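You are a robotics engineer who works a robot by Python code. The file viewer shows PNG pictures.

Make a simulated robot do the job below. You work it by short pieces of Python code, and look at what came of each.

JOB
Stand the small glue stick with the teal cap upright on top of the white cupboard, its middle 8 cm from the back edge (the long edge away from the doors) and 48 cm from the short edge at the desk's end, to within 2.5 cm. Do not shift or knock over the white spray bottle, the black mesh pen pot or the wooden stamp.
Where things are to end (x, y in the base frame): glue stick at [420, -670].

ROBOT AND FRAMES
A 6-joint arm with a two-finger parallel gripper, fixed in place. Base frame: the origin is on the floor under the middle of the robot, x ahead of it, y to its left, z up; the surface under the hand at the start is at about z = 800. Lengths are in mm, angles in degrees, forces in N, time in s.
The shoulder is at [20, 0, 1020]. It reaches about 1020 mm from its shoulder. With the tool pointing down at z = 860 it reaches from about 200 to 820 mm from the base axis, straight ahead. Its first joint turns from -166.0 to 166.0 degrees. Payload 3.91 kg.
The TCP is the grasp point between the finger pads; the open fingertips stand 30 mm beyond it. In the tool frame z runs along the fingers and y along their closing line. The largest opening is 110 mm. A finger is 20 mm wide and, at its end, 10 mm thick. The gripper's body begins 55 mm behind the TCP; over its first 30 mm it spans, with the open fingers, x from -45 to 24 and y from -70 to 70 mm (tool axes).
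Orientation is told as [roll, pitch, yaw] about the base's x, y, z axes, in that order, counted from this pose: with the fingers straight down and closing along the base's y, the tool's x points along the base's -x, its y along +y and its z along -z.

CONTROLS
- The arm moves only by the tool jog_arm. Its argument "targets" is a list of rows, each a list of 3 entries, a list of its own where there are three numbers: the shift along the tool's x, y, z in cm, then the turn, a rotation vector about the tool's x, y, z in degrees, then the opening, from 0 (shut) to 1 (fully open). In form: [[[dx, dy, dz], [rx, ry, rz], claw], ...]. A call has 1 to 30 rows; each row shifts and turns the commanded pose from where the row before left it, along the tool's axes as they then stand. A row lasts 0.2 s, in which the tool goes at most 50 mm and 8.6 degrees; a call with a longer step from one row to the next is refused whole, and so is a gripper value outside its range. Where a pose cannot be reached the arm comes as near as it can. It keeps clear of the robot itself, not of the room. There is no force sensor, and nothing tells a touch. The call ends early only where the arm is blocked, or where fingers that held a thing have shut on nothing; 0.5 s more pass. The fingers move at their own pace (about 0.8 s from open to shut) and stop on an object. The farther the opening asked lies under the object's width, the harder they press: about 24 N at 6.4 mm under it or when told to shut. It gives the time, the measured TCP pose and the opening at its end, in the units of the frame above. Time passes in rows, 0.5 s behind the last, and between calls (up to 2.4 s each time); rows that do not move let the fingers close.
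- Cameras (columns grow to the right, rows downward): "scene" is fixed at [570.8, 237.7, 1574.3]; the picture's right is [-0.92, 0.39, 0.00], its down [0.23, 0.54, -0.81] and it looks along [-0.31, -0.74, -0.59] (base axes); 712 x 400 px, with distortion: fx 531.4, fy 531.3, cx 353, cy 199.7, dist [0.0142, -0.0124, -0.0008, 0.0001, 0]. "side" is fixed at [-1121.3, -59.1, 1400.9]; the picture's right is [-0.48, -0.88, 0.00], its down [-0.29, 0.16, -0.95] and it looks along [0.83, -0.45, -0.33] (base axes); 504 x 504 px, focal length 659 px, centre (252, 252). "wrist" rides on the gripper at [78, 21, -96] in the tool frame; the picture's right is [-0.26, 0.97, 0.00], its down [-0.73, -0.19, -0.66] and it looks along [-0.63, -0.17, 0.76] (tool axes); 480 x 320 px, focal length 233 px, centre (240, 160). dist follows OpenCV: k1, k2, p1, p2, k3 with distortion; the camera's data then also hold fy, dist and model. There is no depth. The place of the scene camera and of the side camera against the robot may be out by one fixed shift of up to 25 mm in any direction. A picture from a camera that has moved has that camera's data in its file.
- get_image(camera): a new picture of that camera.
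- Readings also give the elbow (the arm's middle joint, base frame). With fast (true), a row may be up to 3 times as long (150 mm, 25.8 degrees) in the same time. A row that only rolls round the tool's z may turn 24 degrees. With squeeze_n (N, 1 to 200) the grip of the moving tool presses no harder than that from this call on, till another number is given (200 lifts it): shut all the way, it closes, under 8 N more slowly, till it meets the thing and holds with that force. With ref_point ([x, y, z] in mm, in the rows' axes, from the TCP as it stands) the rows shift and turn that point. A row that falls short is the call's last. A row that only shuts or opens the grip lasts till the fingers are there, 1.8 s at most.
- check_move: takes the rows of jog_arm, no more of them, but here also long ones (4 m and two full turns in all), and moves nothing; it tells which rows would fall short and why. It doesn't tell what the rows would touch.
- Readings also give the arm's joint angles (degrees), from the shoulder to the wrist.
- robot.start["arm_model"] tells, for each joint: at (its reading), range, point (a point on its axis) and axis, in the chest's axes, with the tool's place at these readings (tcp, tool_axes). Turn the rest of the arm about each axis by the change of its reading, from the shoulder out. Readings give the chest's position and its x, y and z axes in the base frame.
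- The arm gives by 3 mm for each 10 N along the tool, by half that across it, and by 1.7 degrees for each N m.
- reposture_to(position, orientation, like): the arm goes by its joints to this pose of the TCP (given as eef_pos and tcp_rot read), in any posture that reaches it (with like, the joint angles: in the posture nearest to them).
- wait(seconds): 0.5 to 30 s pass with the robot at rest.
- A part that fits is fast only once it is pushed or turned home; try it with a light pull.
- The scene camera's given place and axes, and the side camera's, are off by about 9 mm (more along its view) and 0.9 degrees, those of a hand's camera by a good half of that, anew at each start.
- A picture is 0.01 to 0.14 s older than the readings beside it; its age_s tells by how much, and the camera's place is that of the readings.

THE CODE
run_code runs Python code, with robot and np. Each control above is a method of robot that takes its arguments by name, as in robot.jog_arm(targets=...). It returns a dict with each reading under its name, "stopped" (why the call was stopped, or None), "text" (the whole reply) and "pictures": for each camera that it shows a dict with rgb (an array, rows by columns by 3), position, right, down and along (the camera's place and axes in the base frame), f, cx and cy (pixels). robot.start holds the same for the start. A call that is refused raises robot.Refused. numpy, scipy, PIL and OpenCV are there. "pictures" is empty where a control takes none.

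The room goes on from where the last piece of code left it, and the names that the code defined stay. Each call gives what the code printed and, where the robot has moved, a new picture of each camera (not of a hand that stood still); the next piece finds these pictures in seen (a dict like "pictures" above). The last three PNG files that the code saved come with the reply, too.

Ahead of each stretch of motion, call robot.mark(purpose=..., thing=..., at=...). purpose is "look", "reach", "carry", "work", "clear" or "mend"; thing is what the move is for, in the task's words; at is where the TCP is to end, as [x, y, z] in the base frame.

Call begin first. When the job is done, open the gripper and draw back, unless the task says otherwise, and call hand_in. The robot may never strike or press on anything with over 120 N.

Request:
begin()

```text
The code runs in /workdir/runs/start0.
t: 0.0
eef_pos: [-42.1, -534.6, 1044.5]
tcp_rot: [0.0, 0.0, 0.0]
finger_gap: 109.9
joint angles: [96.7, 27.8, 0.0, 80.9, 0.0, 71.3, -96.7]
elbow: [0.7, -165.8, 1403.3]
chest position: [-0.5, -0.4, 1019.2]
chest axes: [[1.0, 0.0002, 0.0], [-0.0002, 1.0, 0.0], [0.0, 0.0, 1.0]]
at 0 s; pictures: scene, wrist, side
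```

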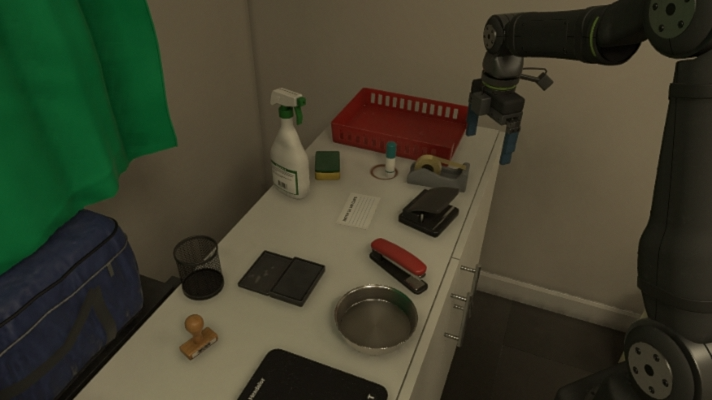

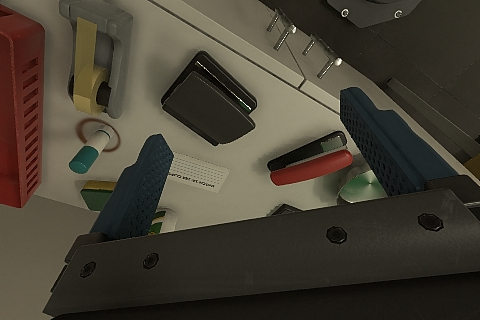

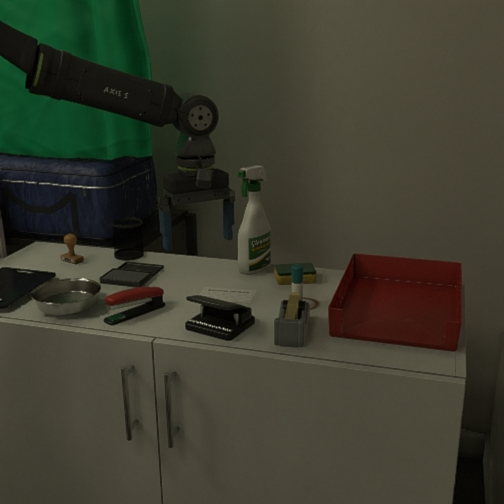

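```python
from PIL import Image
import cv2
S=robot.start
for k,v in S.items():
    if k!='pictures': print(k, v)
for k,p in S['pictures'].items():
    print(k,{a:b for a,b in p.items() if a!='rgb'})
    im=Image.fromarray(p['rgb']); 
    a=np.array(im.resize((im.width*3,im.height*3),Image.BICUBIC)).astype(float)
    Image.fromarray((255*(a/255)**0.7).astype(np.uint8)).save(k+'0.png')
```

```text
stopped None
text t: 0.0
eef_pos: [-42.1, -534.6, 1044.5]
tcp_rot: [0.0, 0.0, 0.0]
finger_gap: 109.9
joint angles: [96.7, 27.8, 0.0, 80.9, 0.0, 71.3, -96.7]
elbow: [0.7, -165.8, 1403.3]
chest position: [-0.5, -0.4, 1019.2]
chest axes: [[1.0, 0.0002, 0.0], [-0.0002, 1.0, 0.0], [0.0, 0.0, 1.0]]
t 0.0
eef_pos [-42.1, -534.6, 1044.5]
tcp_rot [0.0, 0.0, 0.0]
finger_gap 109.9
joint angles [96.7, 27.8, 0.0, 80.9, 0.0, 71.3, -96.7]
elbow [0.7, -165.8, 1403.3]
chest position [-0.5, -0.4, 1019.2]
chest axes [[1.0, 0.0002, 0.0], [-0.0002, 1.0, 0.0], [0.0, 0.0, 1.0]]
arm_model {'at': [96.67, 27.79, 0.0, 80.94, 0.0, 71.26, -96.69], 'range': [[-164.0, 164.0], [-84.0, 118.0], [0.0, 0.0], [2.0, 152.0], [-164.0, 164.0], [-115.0, 115.0], [-172.0, 172.0]], 'point': [[20.0, 0.0, -170.0], [20.0, 0.0, 0.0], [13.2, -58.3, 111.5], [0.3, -168.1, 385.6], [-12.6, -278.9, 316.0], [-42.6, -534.8, 228.7], [-42.6, -534.8, 158.7]], 'axis': [[0.0, 0.0, -1.0], [0.9932, -0.1162, 0.0], [0.0, 0.0, 0.0], [0.9932, -0.1162, 0.0], [-0.1101, -0.9406, -0.3211], [0.9932, -0.1162, 0.0], [-0.0001, -0.0001, -1.0]], 'slides': [False, False, False, False, False, False, False], 'tcp': [-42.6, -534.8, 23.7], 'tool_axes': [[-1.0, -0.0003, 0.0001], [-0.0003, 1.0, -0.0001], [-0.0001, -0.0001, -1.0]]}
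scene {'position': array([ 570.8,  237.7, 1574.3]), 'right': array([-0.9226,  0.3858,  0.    ]), 'down': array([ 0.2276,  0.5444, -0.8073]), 'along': array([-0.3114, -0.7448, -0.5901]), 'f': 531.4, 'cx': 353.0, 'cy': 199.7, 'fy': 531.3, 'dist': array([ 0.0142, -0.0124, -0.0008,  0.0001,  0.    ]), 'model': 'radial', 'age_s': 0.061}
wrist {'position': array([-121. , -513.6, 1139.1]), 'right': array([ 2.575e-01,  9.663e-01, -9.000e-04]), 'down': array([ 0.7297, -0.1939,  0.6557]), 'along': array([ 0.6335, -0.1694, -0.755 ]), 'f': 232.7, 'cx': 240.0, 'cy': 160.0, 'age_s': 0.029}
side {'position': array([-1121.3,   -59.1,  1400.9]), 'right': array([-0.4783, -0.8782,  0.    ]), 'down': array([-0.2859,  0.1557, -0.9455]), 'along': array([ 0.8304, -0.4522, -0.3255]), 'f': 659.1, 'cx': 252.0, 'cy': 252.0, 'age_s': 0.084}
at 0 s; pictures: wrist0.png, side0.png
```

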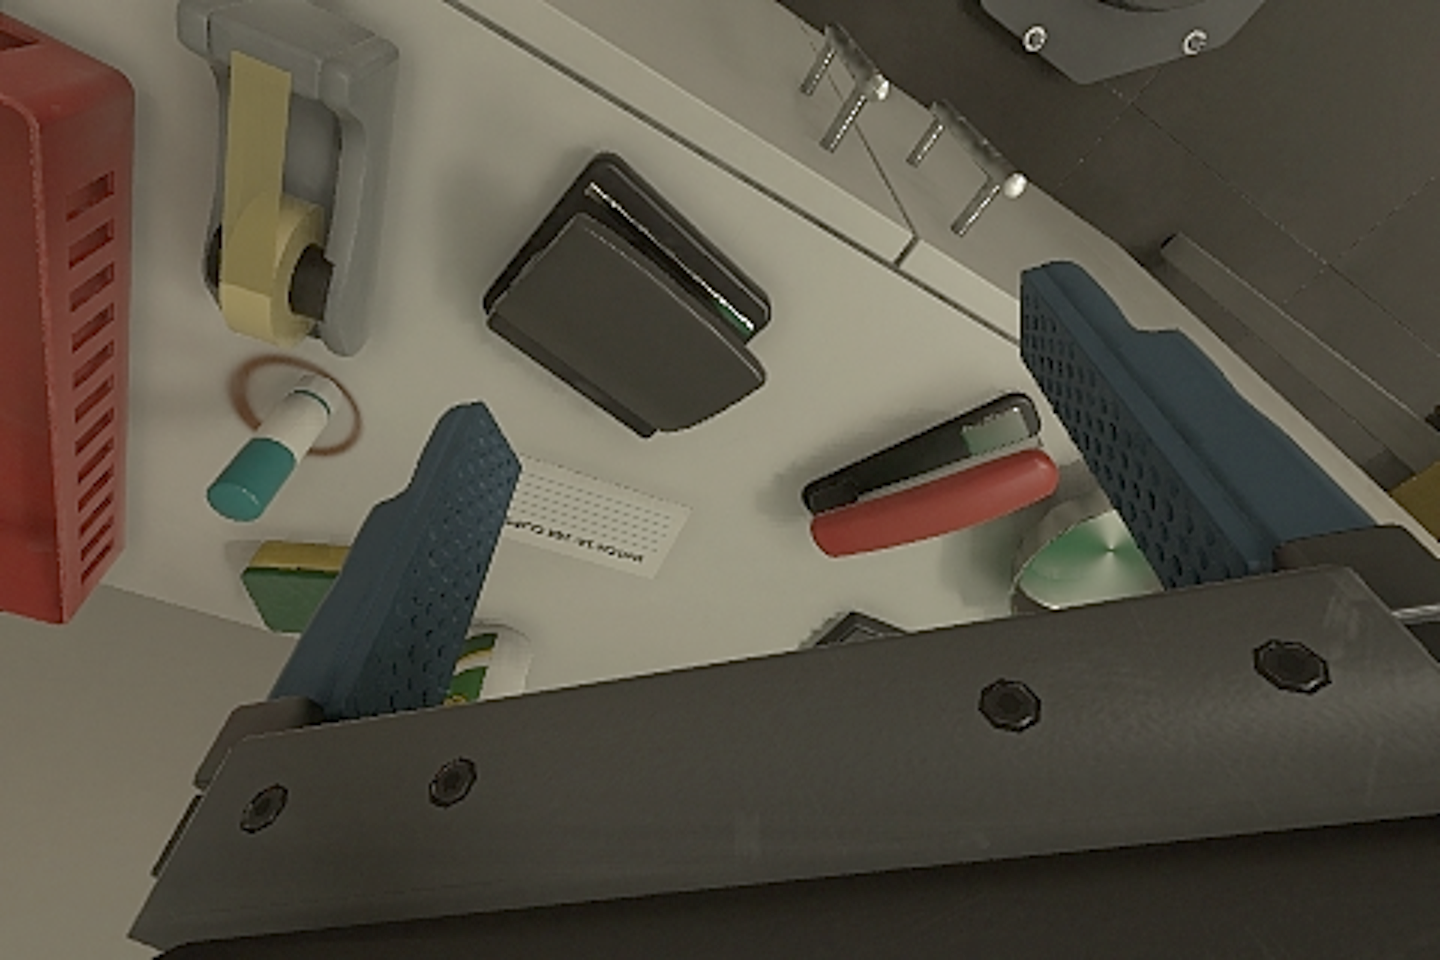

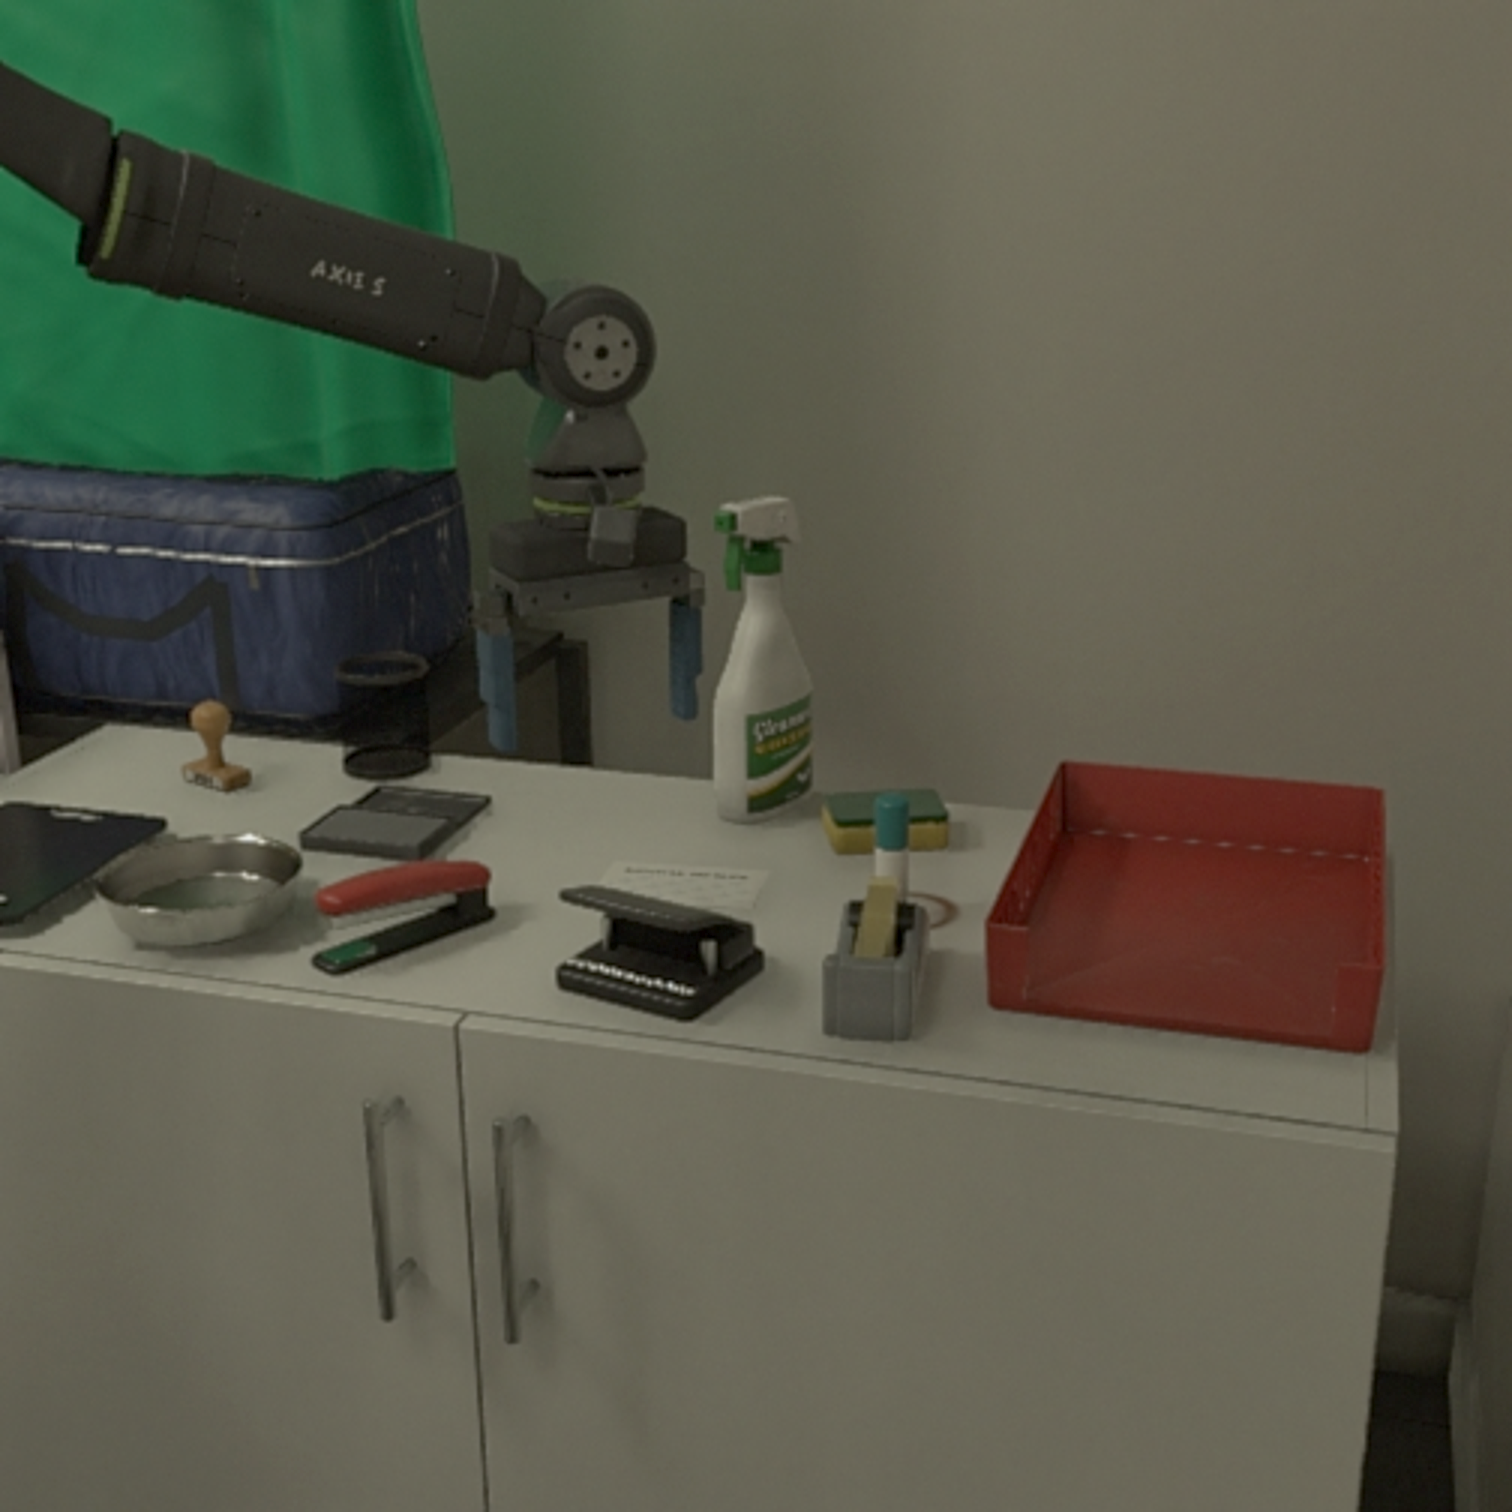

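View /workdir/runs/start0/scene0.png

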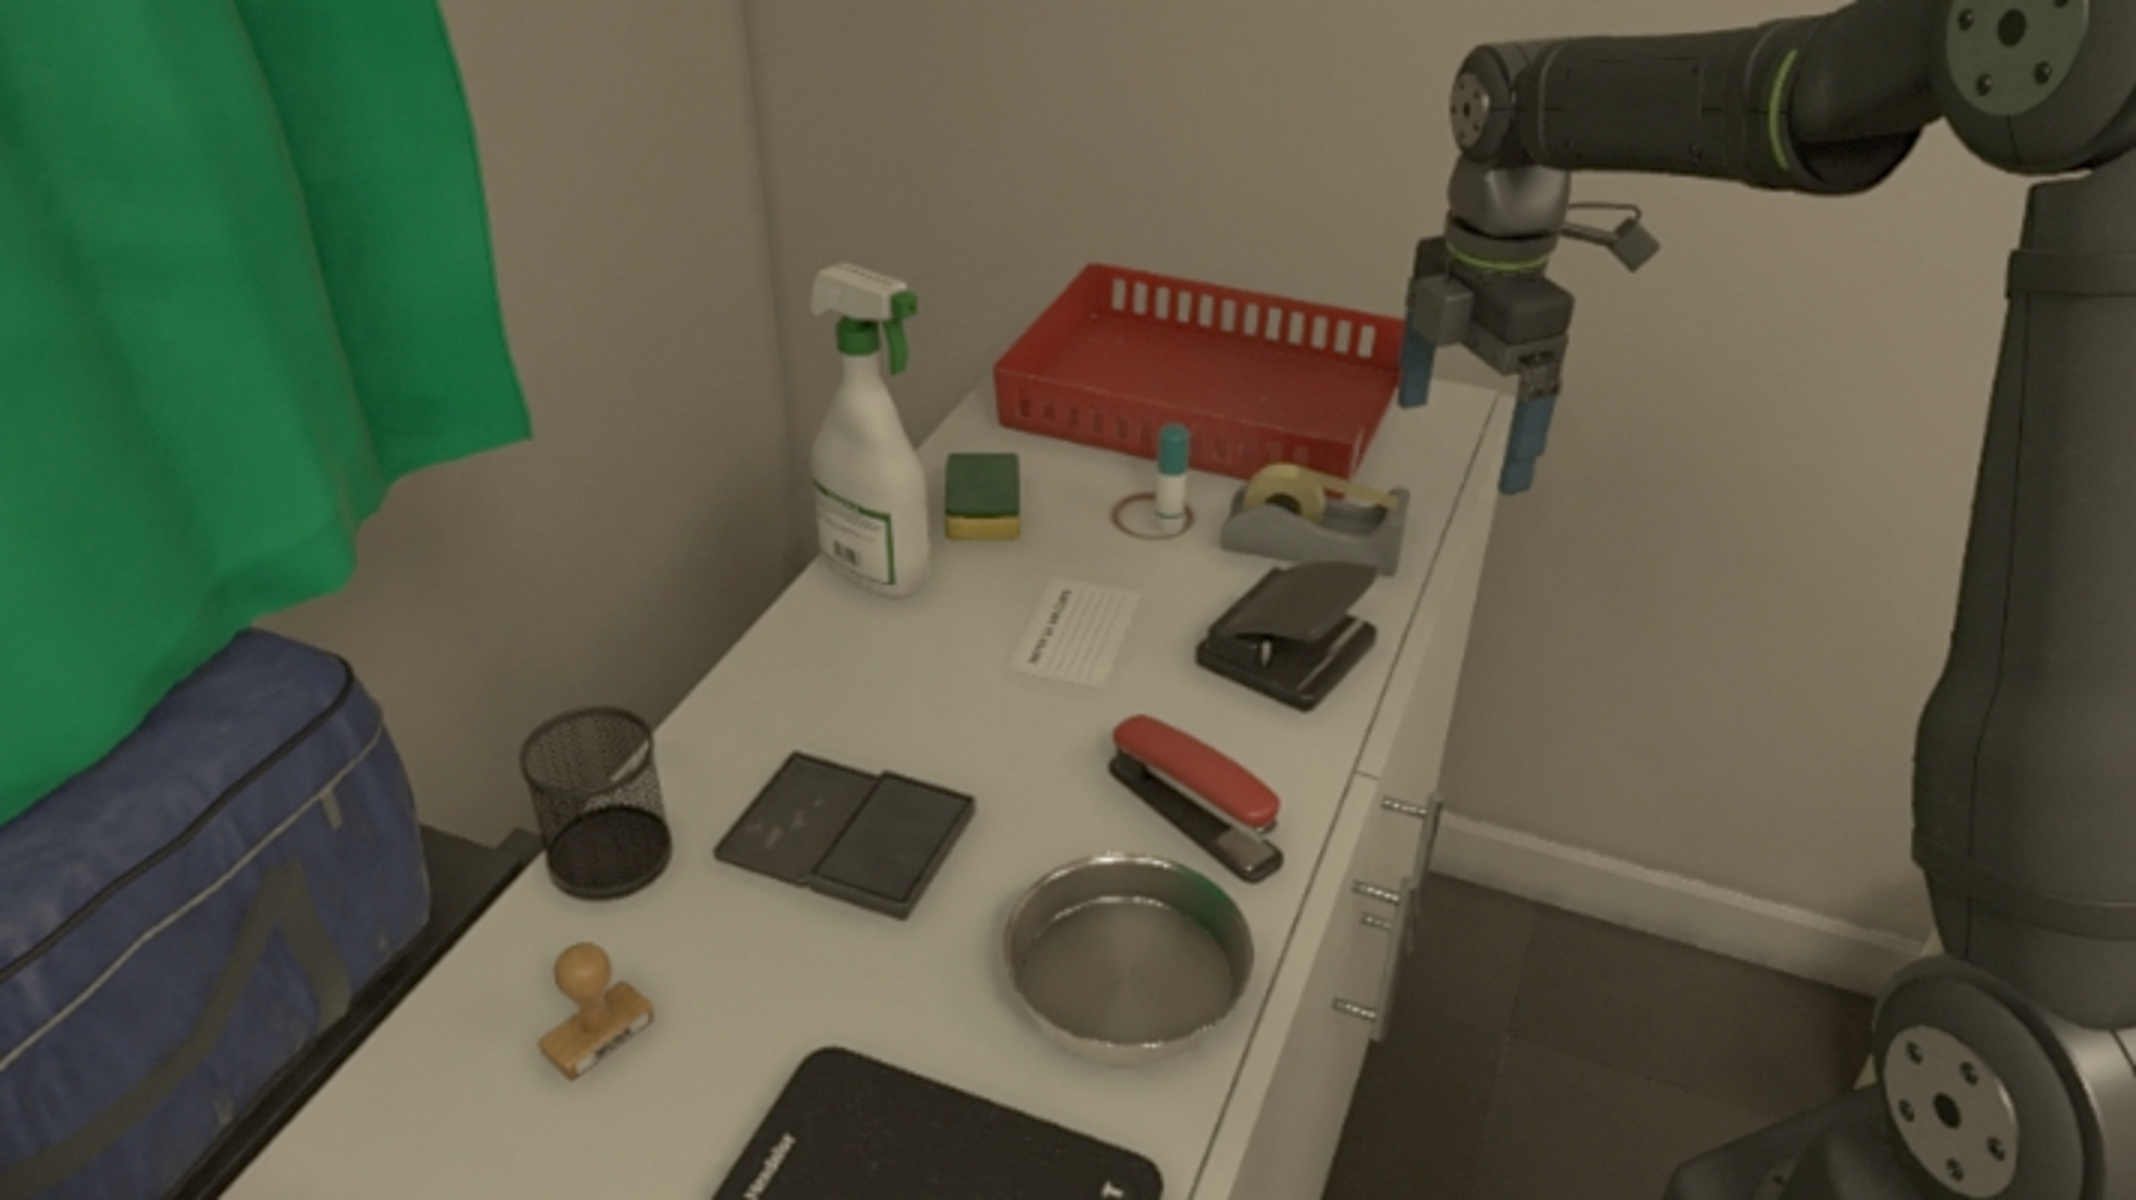

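```python
from scipy.spatial.transform import Rotation as Rot
np.set_printoptions(precision=1,suppress=True)
P=S['pictures']
def ray(p,u,v):
    x=(u-p['cx'])/p['f']; y=(v-p['cy'])/p.get('fy',p['f'])
    if 'dist' in p:
        x,y=cv2.undistortPoints(np.array([[[x,y]]],float),np.eye(3),np.array(p['dist']))[0,0]
    d=x*p['right']+y*p['down']+p['along']
    return np.array(p['position'],float),d/np.linalg.norm(d)
def onz(p,u,v,z=800):
    o,d=ray(p,u,v); return o+d*(z-o[2])/d[2]
def proj(p,X):
    q=np.array(X,float)-p['position']; c=np.array([q@p['right'],q@p['down'],q@p['along']])
    x,y=c[:2]/c[2]
    if 'dist' in p:
        x,y=cv2.projectPoints(np.array([[x,y,1.]]),np.zeros(3),np.zeros(3),np.eye(3),np.array(p['dist']))[0][0,0]
    return np.array([p['cx']+p['f']*x,p['cy']+p.get('fy',p['f'])*y])
def tri(obs):
    A=np.zeros((3,3));b=np.zeros(3);rs=[]
    for p,u,v in obs:
        o,d=ray(p,u,v);M=np.eye(3)-np.outer(d,d);A+=M;b+=M@o;rs.append((o,M))
    X=np.linalg.solve(A,b)
    return X,[round(float(np.linalg.norm(M@(X-o))),1) for o,M in rs]
pts={
'captop':dict(scene=(1175,431),side=(891,799),wrist=(232,501)),
'gluebase':dict(scene=(1169,525),wrist=(317,391)),
'doorgap':dict(scene=(1357,772),side=(467,1013),wrist=(897,266)),
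'corner':dict(scene=(1498,394),side=(1396,1135)),
'stampknob':dict(scene=(583,970),side=(211,720)),
'nozzle':dict(scene=(909,304),side=(722,521)),
'card1':dict(scene=(1010,673),side=(617,862),wrist=(653,578)),
'card2':dict(scene=(1052,578),side=(770,870)),
'card3':dict(scene=(1102,688),wrist=(691,508)),
'pottop':dict(scene=(588,748),side=(383,666)),
'potbot':dict(scene=(608,851),side=(387,762)),
'handle1':dict(scene=(1437,797),side=(498,1125),wrist=(878,89)),
'handle2':dict(scene=(1408,882),side=(369,1106),wrist=(1014,185)),
'ring':dict(scene=(1153,516),wrist=(296,404)),
}
for n,o in pts.items():
    X,r=tri([(P[c],u/3,v/3) for c,(u,v) in o.items()])
    print(n,X,r,{c:onz(P[c],u/3,v/3) for c,(u,v) in o.items()})
print('back edge scene',[onz(P['scene'],u/3,v/3) for u,v in [(222,1198),(530,863),(670,715),(810,565),(975,385)]])
print('back edge side',[onz(P['side'],u/3,v/3) for u,v in [(108,726),(320,743),(600,768),(1020,807)]])
print('short edge side',[onz(P['side'],u/3,v/3) for u,v in [(108,726),(10,777)]])
for c in P: print(c,proj(P[c],[420,-670,800])*3)
```

```text
captop [  33.5 -797.9  897. ] [2.0, 2.9, 4.1] {'scene': array([ -46.3, -949.2,  800. ]), 'side': array([ 253.1, -942.5,  800. ]), 'wrist': array([  98.5, -906.3,  800. ])}
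gluebase [  35.2 -793.7  806.5] [1.1, 1.1] {'scene': array([  30.4, -804.1,  800. ]), 'wrist': array([  37.5, -797.8,  800. ])}
doorgap [  45.5 -466.8  797.1] [1.4, 3.1, 3.3] {'scene': array([  46.2, -463.5,  800. ]), 'side': array([  35.4, -466. ,  800. ]), 'wrist': array([  47.5, -465.7,  800. ])}
corner [-382.  -899.5  795.9] [1.9, 1.9] {'scene': array([-375.2, -890.3,  800. ]), 'side': array([-385.1, -897. ,  800. ])}
stampknob [ 586.  -435.9  857.8] [1.4, 1.4] {'scene': array([ 587.4, -492.3,  800. ]), 'side': array([ 764.4, -474.2,  800. ])}
nozzle [ 262.3 -781.9 1063.7] [0.8, 0.8] {'scene': array([  102.2, -1311.2,   800. ]), 'side': array([ 1338.9, -1343.6,   800. ])}
card1 [ 235.7 -664.1  801.8] [1.1, 5.6, 5.5] {'scene': array([ 234.6, -664.8,  800. ]), 'side': array([ 234.4, -669.5,  800. ]), 'wrist': array([ 242.8, -661.6,  800. ])}
card2 [ 156.8 -767.7  801.5] [0.1, 0.1] {'scene': array([ 156. , -769.5,  800. ]), 'side': array([ 160.4, -769.8,  800. ])}
card3 [ 178.8 -614.   805. ] [0.8, 0.8] {'scene': array([ 176.3, -620.6,  800. ]), 'wrist': array([ 182.5, -614.7,  800. ])}
pottop [ 552.6 -585.9  895. ] [0.6, 0.6] {'scene': array([ 550. , -702.2,  800. ]), 'side': array([ 864.9, -683.7,  800. ])}
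potbot [ 554.9 -585.3  803. ] [1.6, 1.6] {'scene': array([ 554.9, -590.8,  800. ]), 'side': array([ 560. , -585.8,  800. ])}
handle1 [ -26.1 -460.3  749.6] [2.1, 3.1, 3.5] {'scene': array([   8. , -419.4,  800. ]), 'side': array([-116.4, -428.5,  800. ]), 'wrist': array([ -35.5, -465.9,  800. ])}
handle2 [  40.1 -394.6  749. ] [1.9, 3.0, 2.8] {'scene': array([  71.6, -357.6,  800. ]), 'side': array([ -56.4, -367.3,  800. ]), 'wrist': array([  21.4, -408.7,  800. ])}
ring [  40.9 -813.2  804.9] [1.6, 1.6] {'scene': array([  37.2, -822.6,  800. ]), 'wrist': array([  42.3, -815.5,  800. ])}
back edge scene [array([ 793.6, -406.4,  800. ]), array([ 605. , -599.6,  800. ]), array([ 487.4, -716.2,  800. ]), array([ 338. , -866.2,  800. ]), array([   99.3, -1109.6,   800. ])]
back edge side [array([ 793.5, -381.1,  800. ]), array([ 643.6, -547.6,  800. ]), array([ 450.4, -752. ,  800. ]), array([  182.5, -1030.2,   800. ])]
short edge side [array([ 793.5, -381.1,  800. ]), array([ 683.5, -272.6,  800. ])]
scene [773.7 729.6]
wrist [707.1 706.4]
side [529.4 792.5]
at 0 s; pictures: none, as the robot has not moved
```

```python
def topview(p,z=800,x0=-200,x1=750,y0=-1050,y1=-350,s=1.5):
    xs=np.arange(x0,x1,1/s); ys=np.arange(y1,y0,-1/s)
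    X,Y=np.meshgrid(xs,ys); Q=np.stack([X,Y,np.full_like(X,z)],-1)-p['position']
    a=Q@p['along']; x=Q@p['right']/a; y=Q@p['down']/a
    if 'dist' in p:
        k1,k2,p1,p2,k3=p['dist']; r2=x*x+y*y; f=1+k1*r2+k2*r2*r2
        x,y=x*f+2*p1*x*y+p2*(r2+2*x*x),y*f+p1*(r2+2*y*y)+2*p2*x*y
    u=p['cx']+p['f']*x-.5; v=p['cy']+p.get('fy',p['f'])*y-.5
    u[a<0]=-10
    im=cv2.remap(p['rgb'],u.astype(np.float32),v.astype(np.float32),cv2.INTER_CUBIC)
    im=(255*(im/255.)**.7).astype(np.uint8)
    for gx in range(int(np.ceil(x0/100))*100,x1,100):
        cv2.line(im,(int((gx-x0)*s),0),(int((gx-x0)*s),im.shape[0]),(255,255,0),1);cv2.putText(im,str(gx),(int((gx-x0)*s)+2,14),0,.5,(255,255,255))
    for gy in range(int(np.ceil(y0/100))*100,y1,100):
        cv2.line(im,(0,int((y1-gy)*s)),(im.shape[1],int((y1-gy)*s)),(255,255,0),1);cv2.putText(im,str(gy),(2,int((y1-gy)*s)-2),0,.5,(255,255,255))
    cv2.circle(im,(int((420-x0)*s),int((y1+670)*s)),int(13*s),(255,0,0),1)
    return im
Image.fromarray(topview(P['scene'])).save('top.png')
def crop(p,u0,v0,u1,v1,k):
    a=cv2.resize(p['rgb'][v0:v1,u0:u1],None,fx=k,fy=k,interpolation=cv2.INTER_CUBIC)
    return (255*(a/255.)**.7).astype(np.uint8)
Image.fromarray(np.hstack([crop(P['scene'],365,125,425,195,9),crop(P['side'],270,250,330,320,9),crop(P['wrist'],62,110,122,180,9)])).save('crops.png')
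pts={
'shirtcorner':dict(scene=(530,437),side=(455,468)),
'taperoll_top':dict(scene=(1285,468),side=(881,880)),
'basket_corner_top':dict(scene=(1355,445),side=(990,922),wrist=(30,110)),
'basket_backcorner_top':dict(scene=(996,366),side=(1063,764),wrist=(66,620)),
'punch_tip':dict(scene=(1318,638),side=(560,893),wrist=(764,376)),
'punch_tip2':dict(scene=(1377,568),side=(693,918),wrist=(580,213)),
'inkcorner':dict(scene=(797,753),side=(491,796)),
'bottletop':dict(scene=(858,338),side=(763,558)),
'bottlerear':dict(scene=(815,300),side=(797,525)),
}
for n,o in pts.items():
    print(n,*tri([(P[c],u/3,v/3) for c,(u,v) in o.items()]))
print('tape rear', onz(P['scene'],1222/3,545/3), onz(P['wrist'],350/3,355/3,840),onz(P['wrist'],215/3,300/3,840))
```

```text
shirtcorner [ 542.7 -662.6 1075. ] [5.4, 5.4]
taperoll_top [ -45.6 -744.6  872.8] [1.2, 1.2]
basket_corner_top [-127.6 -773.3  863. ] [3.7, 5.1, 5.3]
basket_backcorner_top [  113.3 -1014.9   864.8] [5.4, 4.6, 8.2]
punch_tip [  45.5 -538.3  870.3] [3.2, 2.5, 3.5]
punch_tip2 [ -41.6 -594.4  871.1] [1.0, 4.7, 4.0]
inkcorner [ 412.3 -630.9  806.2] [0.1, 0.1]
bottletop [ 288.9 -833.1 1020.1] [1.3, 1.3]
bottlerear [ 309.1 -876.3 1038. ] [3.0, 3.0]
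tape rear [   1.9 -758.3  800. ] [   4.7 -735.5  840. ] [ -37.1 -778.7  840. ]
at 0 s; pictures: top.png, crops.png
```

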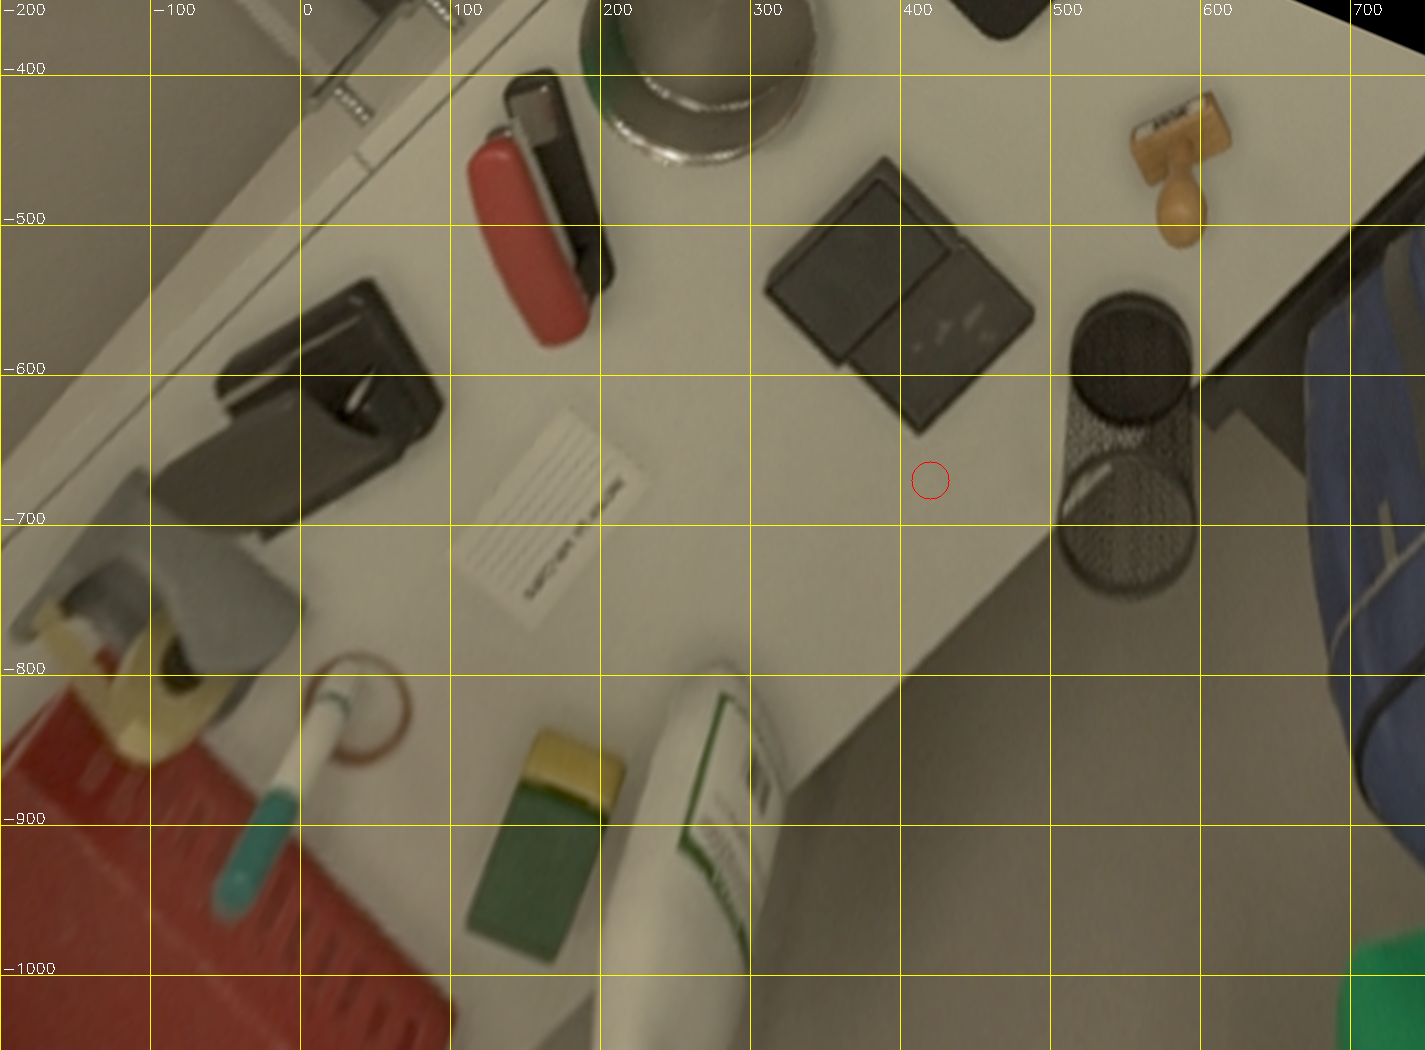

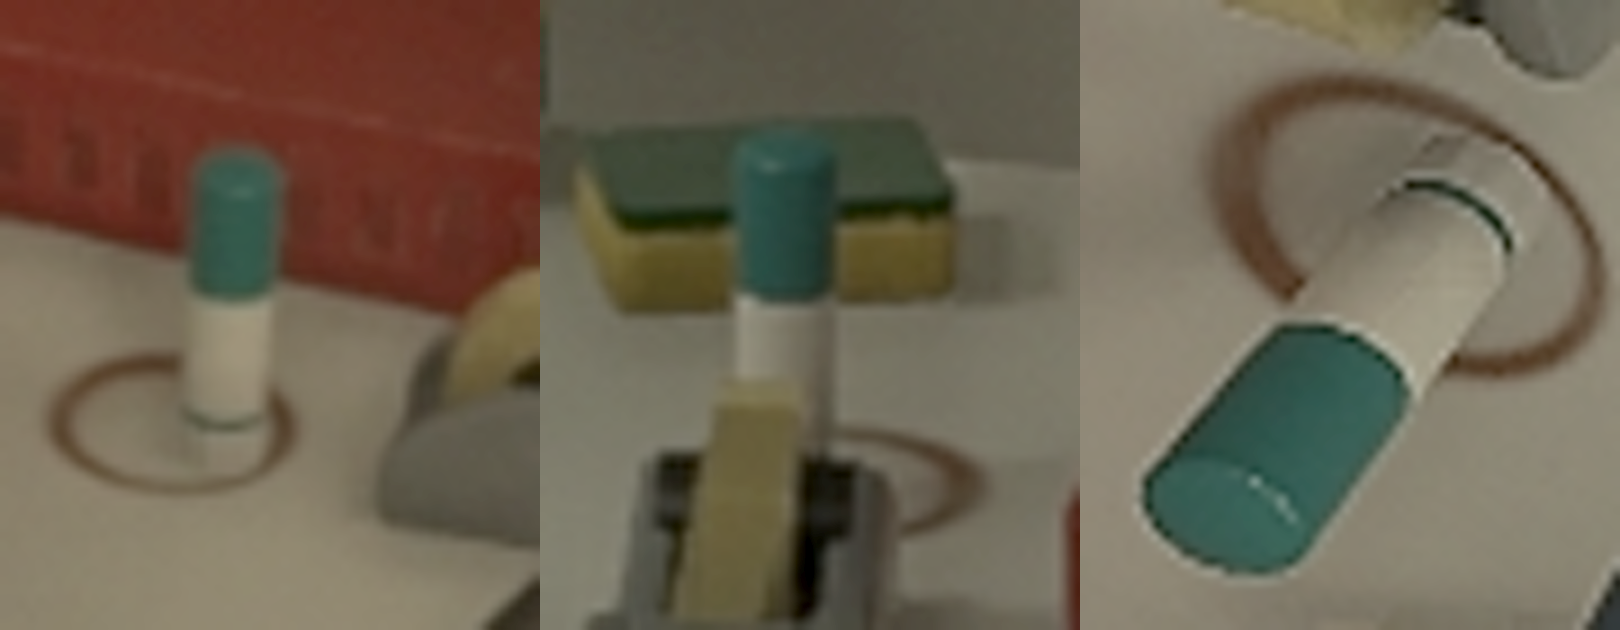

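```python
R0=np.diag([-1.,1,-1])
def Rtool(rpy): return Rot.from_euler('xyz',rpy,degrees=True).as_matrix()@R0
def mkrows(p0,Ra,poses):
    rows=[];p=np.array(p0,float);R=Ra
    for q,Rq,g in poses:
        rows.append([list(map(float,R.T@(q-p)/10)),list(map(float,Rot.from_matrix(R.T@Rq).as_rotvec(degrees=True))),float(g)])
        p=np.array(q,float);R=Rq
    return rows
def ease(n,a=.25):
    t=(np.arange(n)+.5)/n; v=np.minimum(1,np.minimum(t,1-t)/a); return np.cumsum(v)/v.sum()
def slerp(Ra,Rb,s): return Ra@Rot.from_rotvec(s*Rot.from_matrix(Ra.T@Rb).as_rotvec()).as_matrix()
Rg=Rtool([0,-20,-60]); print(Rg*100)
G=np.array([34.5,-797,861]); pre=G-80*Rg[:,2]
p0=np.array(S['eef_pos']); Rs=Rtool(S['tcp_rot'])
ctrl=pre-70*Rg[:,2]
poses=[((1-s)**2*p0+2*s*(1-s)*ctrl+s*s*pre,slerp(Rs,Rg,s),max(.6,1-.05*(i+1))) for i,s in enumerate(ease(12))]
rows=mkrows(p0,Rs,poses)
print(pre,[(round(np.linalg.norm(r[0])*10),round(np.linalg.norm(r[1]),1)) for r in rows])
more=[(np.array(q,float),Rg,.6) for q in [G,G+[0,0,100],[220,-650,965],[420,-670,940],[420,-670,861],np.array([420,-670,861])-140*Rg[:,2]]]
print(robot.check_move(targets=mkrows(p0,Rs,poses+more))['text'])
```

```text
[[-47.   86.6  17.1]
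 [ 81.4  50.  -29.6]
 [-34.2   0.  -94. ]]
[  20.8 -773.3  936.2] [(8, np.float64(1.2)), (24, np.float64(3.5)), (38, np.float64(5.8)), (41, np.float64(7.0)), (37, np.float64(7.0)), (32, np.float64(7.0)), (28, np.float64(7.0)), (24, np.float64(7.0)), (20, np.float64(7.0)), (15, np.float64(5.8)), (8, np.float64(3.5)), (3, np.float64(1.2))]
every row is in reach
at 0 s; pictures: scene, wrist, side
```

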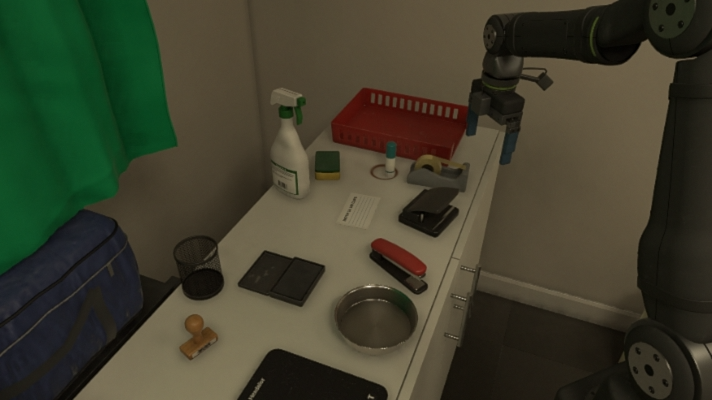

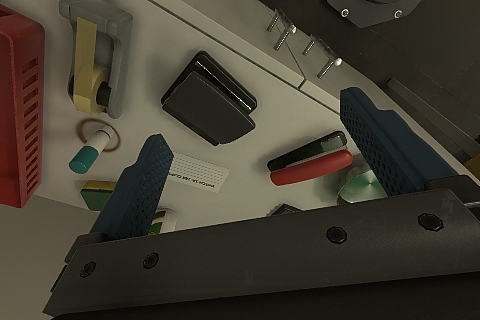

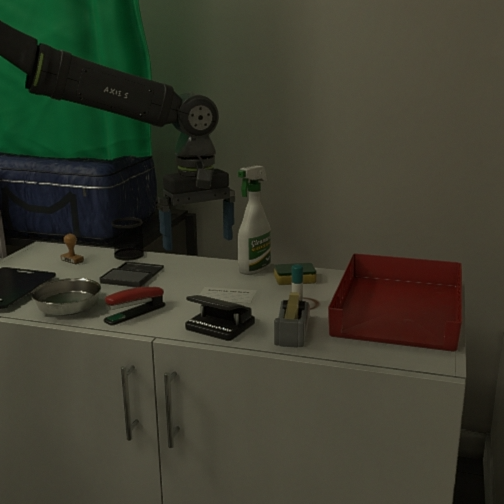

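```python
robot.mark(purpose="reach",thing="small glue stick with the teal cap",at=pre.tolist())
r1=robot.jog_arm(targets=rows); print(r1['text'],r1['stopped'])
```

```text
t: 2.9
eef_pos: [22.1, -773.6, 935.6]
tcp_rot: [0.1, -20.0, -59.9]
finger_gap: 66.2
joint angles: [92.7, 57.6, 0.0, 48.9, 12.7, 57.2, -38.1]
elbow: [4.0, -338.8, 1274.5]
joints allow a turn about the tool's z of: [210.0, -130.0]
chest position: [-0.5, -0.4, 1019.2]
chest axes: [[1.0, 0.0, 0.0], [0.0, 1.0, 0.0], [0.0, 0.0, 1.0]] None
at 3 s; pictures: scene, wrist, side
```

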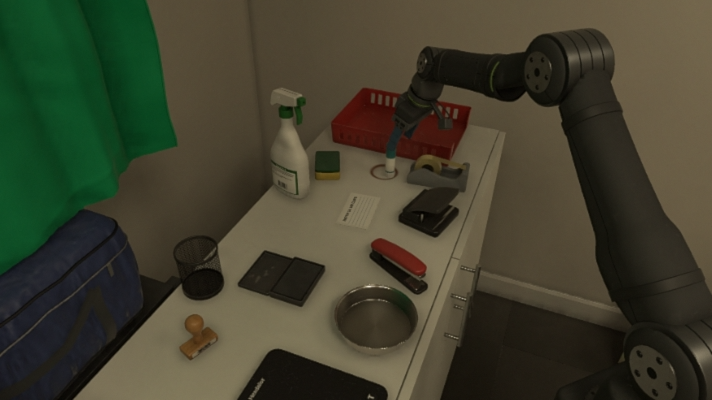

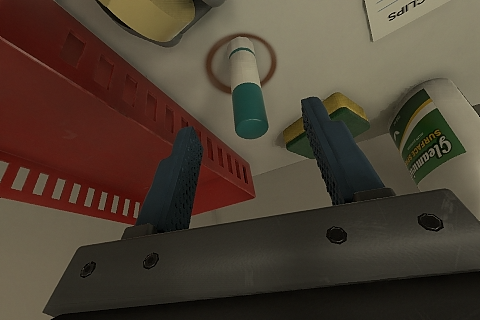

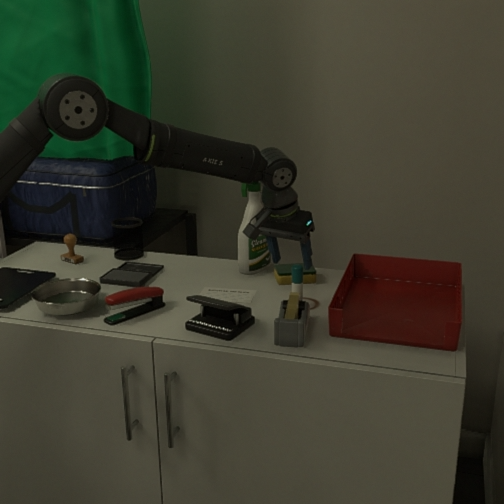

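```python
P1=dict(seen); W=P1['wrist']
def overlay(p,box,k,lines):
    im=np.ascontiguousarray(crop(p,*box,k))
    for L,col in lines:
        q=np.array([(proj(p,X)-box[:2])*k for X in L]).round().astype(np.int32)
        cv2.polylines(im,[q],False,col,1,cv2.LINE_AA)
    return im
def circ(c,z,r=12.5): return [[c[0]+r*np.cos(a),c[1]+r*np.sin(a),z] for a in np.linspace(0,2*np.pi,40)]
def fingers(r):
    R=Rtool(r['tcp_rot']);p=np.array(r['eef_pos']);g=r['finger_gap']/2
    return [([p+R@np.array([x,s*g,z]) for x,z in [(10,-30),(10,30),(-10,30),(-10,-30)]],(255,255,0)) for s in (1,-1)]
L=[(circ(G,z),(255,0,0)) for z in (800,861,897)]+fingers(r1)
Image.fromarray(overlay(W,(130,10,380,230),5,L)).save('w1.png')
Image.fromarray(np.hstack([overlay(P1['scene'],(360,100,440,190),9,L),overlay(P1['side'],(255,225,335,315),9,L)])).save('s1.png')
print(tri([(P['wrist'],232/3,501/3),(W,252,128.5)]))
print(tri([(P['wrist'],296/3,404/3),(W,241.5,62)]))
```

```text
(array([  43. , -807. ,  887.7]), [1.6, 1.6])
(array([  48.2, -824.1,  789. ]), [1.2, 1.2])
at 3 s; pictures: w1.png, s1.png
```

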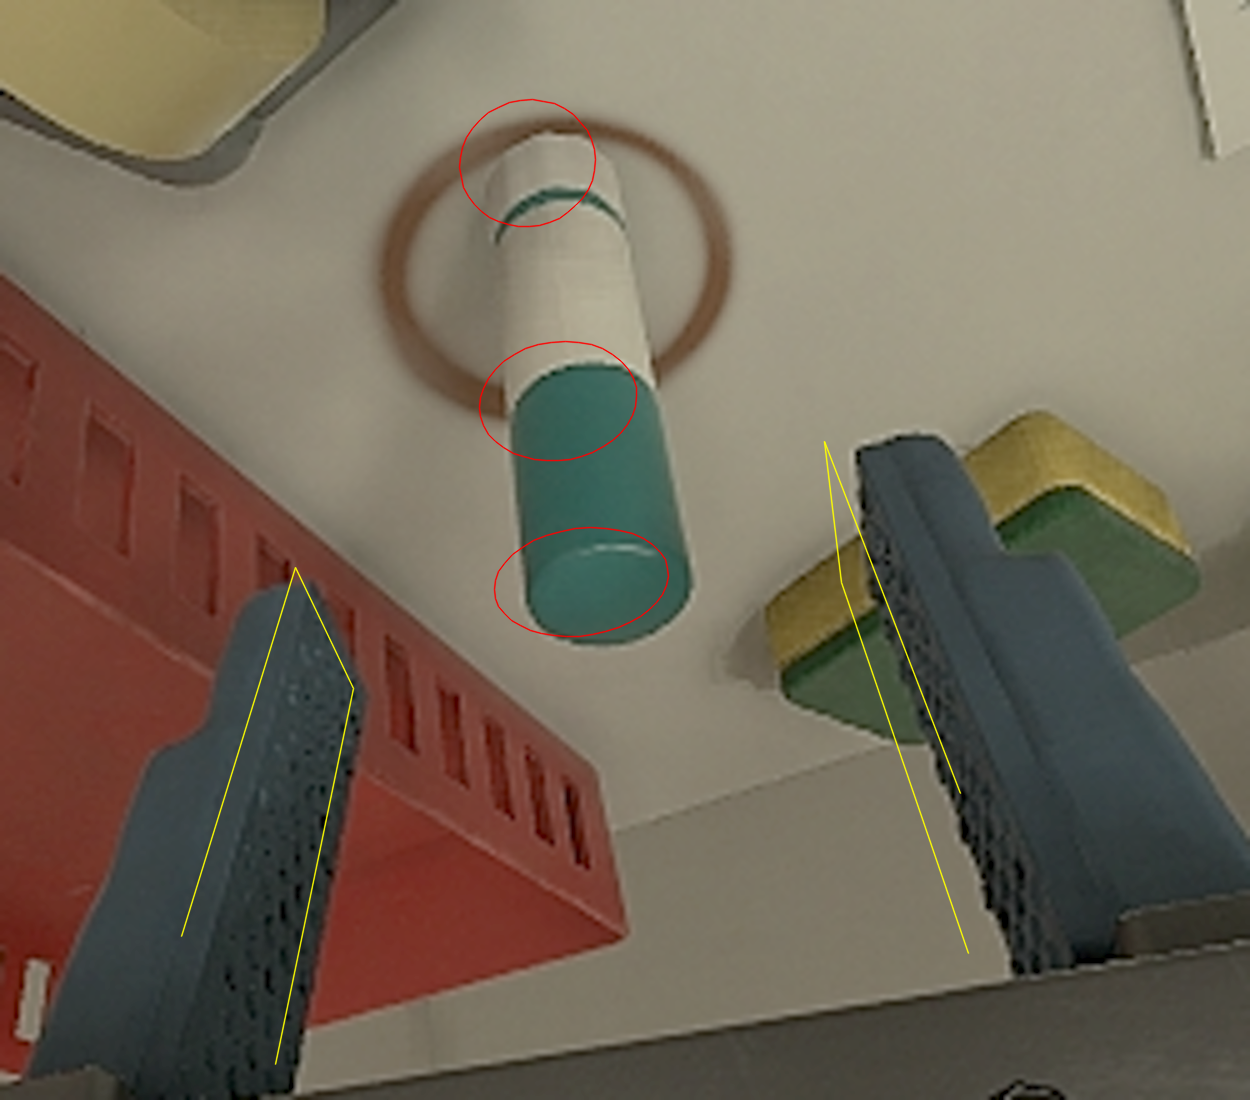

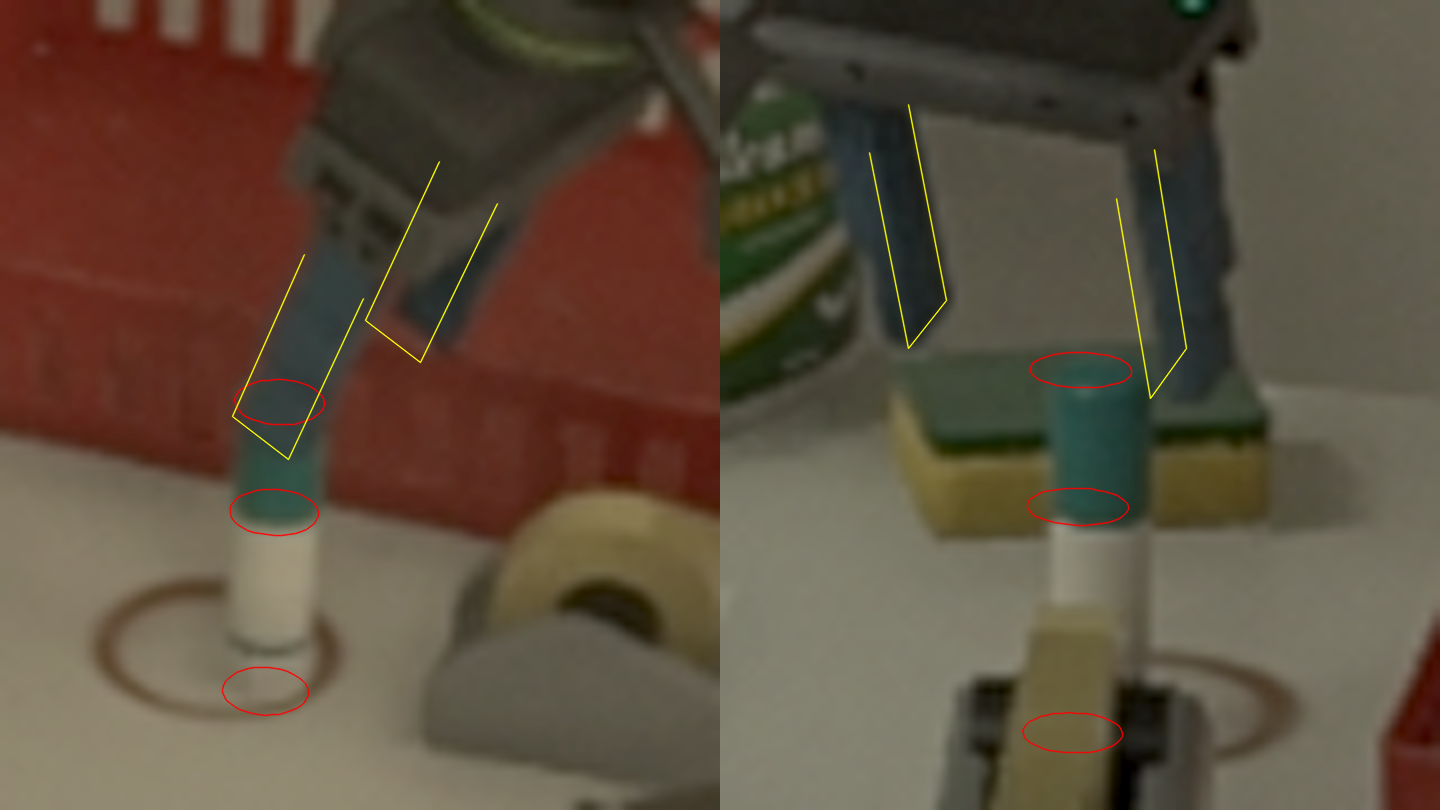

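```python
from scipy.optimize import least_squares
def adj(p,e,R=None):
    q=dict(p); t=e[:3]; w=e[3:]
    if R is not None: t=R@t; w=R@w
    M=Rot.from_rotvec(w,degrees=True).as_matrix()
    q['position']=p['position']+t
    for k in ('right','down','along'): q[k]=M@p[k]
    return q
def cams(x): return dict(scene=adj(P['scene'],x[:6]),side=adj(P['side'],x[6:12]),wrist=adj(P['wrist'],x[12:18],Rs),w1=adj(W,x[12:18],Rtool(r1['tcp_rot'])))
t3=lambda u,v:(u/3,v/3); w5=lambda u,v:(130+u/5,10+v/5)
sc9=lambda u,v:(360+u/9,100+v/9); si9=lambda u,v:(255+(u-720)/9,225+v/9)
F={
'captop':dict(scene=(365+239/9,125+168/9),side=(270+(787-540)/9,250+145/9),wrist=(62+(1221-1080)/9,110+518/9),w1=w5(610,592)),
'ring':dict(scene=(365+173/9,125+424/9),wrist=(62+(1410-1080)/9,110+228/9),w1=w5(559,268)),
'doorgap':dict(scene=t3(1357,772),side=t3(467,1013),wrist=t3(897,266)),
'corner':dict(scene=t3(1498,394),side=t3(1396,1135)),
'stamp':dict(scene=t3(583,970),side=t3(211,720)),
'nozzle':dict(scene=t3(909,304),side=t3(722,521)),
'card1':dict(scene=t3(1010,673),side=t3(617,862),wrist=t3(653,578)),
'card2':dict(scene=t3(1052,578),side=t3(770,870),w1=w5(1213,158)),
'card3':dict(scene=t3(1102,688),wrist=t3(691,508)),
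'pot':dict(scene=t3(588,748),side=t3(383,666)),
'h1':dict(scene=t3(1437,797),side=t3(498,1125),wrist=t3(878,89)),
'h2':dict(scene=t3(1408,882),side=t3(369,1106),wrist=t3(1014,185)),
'bask':dict(scene=t3(996,366),side=t3(1063,764),wrist=t3(66,620),w1=w5(627,935)),
'ink':dict(scene=t3(797,753),side=t3(491,796)),
}
K=[('wrist',S,10,1,t3(1022,270)),('wrist',S,-10,1,t3(1021,355)),('wrist',S,10,-1,t3(484,402)),('wrist',S,-10,-1,t3(522,464)),
('w1',r1,10,1,w5(858,450)),('w1',r1,10,-1,w5(311,580)),('w1',r1,-10,-1,w5(368,695)),
('scene',r1,-10,-1,sc9(397,312)),('scene',r1,10,-1,sc9(449,351)),('scene',S,-10,-1,t3(1399,407)),('scene',S,10,-1,t3(1425,403)),
('side',r1,10,1,si9(912,350)),('side',r1,-10,1,si9(955,298)),('side',r1,10,-1,si9(1178,398))]
names=list(F); C=cams(np.zeros(18))
x0=np.r_[np.zeros(19),np.concatenate([tri([(C[c],*uv) for c,uv in F[n].items()])[0] for n in names])]
def res(x):
    C=cams(x);o=list(x[:19]/np.array([12]*3+[.7]*3+[12]*3+[.7]*3+[4]*3+[.4]*3+[1.5]))
    for i,n in enumerate(names):
        X=x[19+3*i:22+3*i]
        for c,uv in F[n].items(): o+=list((proj(C[c],X)-uv)/.6)
        if n in('ring','doorgap','corner','card1','card2','card3'): o.append((X[2]-800)/3)
    for c,r,fx,s,uv in K:
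        X=np.array(r['eef_pos'])+Rtool(r['tcp_rot'])@[fx,s*(r['finger_gap']/2+x[18]),30]
        o+=list((proj(C[c],X)-uv)/.8)
    return np.array(o)
sol=least_squares(res,x0,loss='soft_l1',diff_step=None); E=sol.x
print(sol.cost,E[:19])
for i,n in enumerate(names): print(n,E[19+3*i:22+3*i])
C=cams(E); top=E[19:22]
L=[(circ(top,z,12),(255,0,0)) for z in (800,861,top[2])]+fingers(r1)
Image.fromarray(overlay(C['w1'],(170,20,330,170),5,L)).save('w1.png')
Image.fromarray(np.hstack([overlay({**C['scene'],'rgb':P1['scene']['rgb']},(360,100,440,190),7,L),overlay({**C['side'],'rgb':P1['side']['rgb']},(255,225,335,315),7,L)])).save('s1.png')
```

```text
38.99638683262669 [  6.6  -8.6   1.4   0.5   0.3   0.1  13.8 -12.3  -3.8   0.3  -0.1   0.2
   0.5  -3.8  -1.1   0.    0.2   0.2   2.1]
captop [  35.9 -801.   895.8]
ring [  42.4 -819.3  799.3]
doorgap [  47.5 -469.9  797.5]
corner [-374.1 -897.1  797.7]
stamp [ 589.1 -437.   857.5]
nozzle [ 268.2 -783.  1060.8]
card1 [ 238.8 -666.7  800.2]
card2 [ 160.9 -767.8  800. ]
card3 [ 180.9 -620.1  800.1]
pot [ 556.2 -586.2  893.5]
h1 [ -24.3 -463.   750.4]
h2 [  41.8 -397.5  749.5]
bask [  116.2 -1015.    863.2]
ink [ 416.  -630.5  805.5]
at 3 s; pictures: w1.png, s1.png
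```

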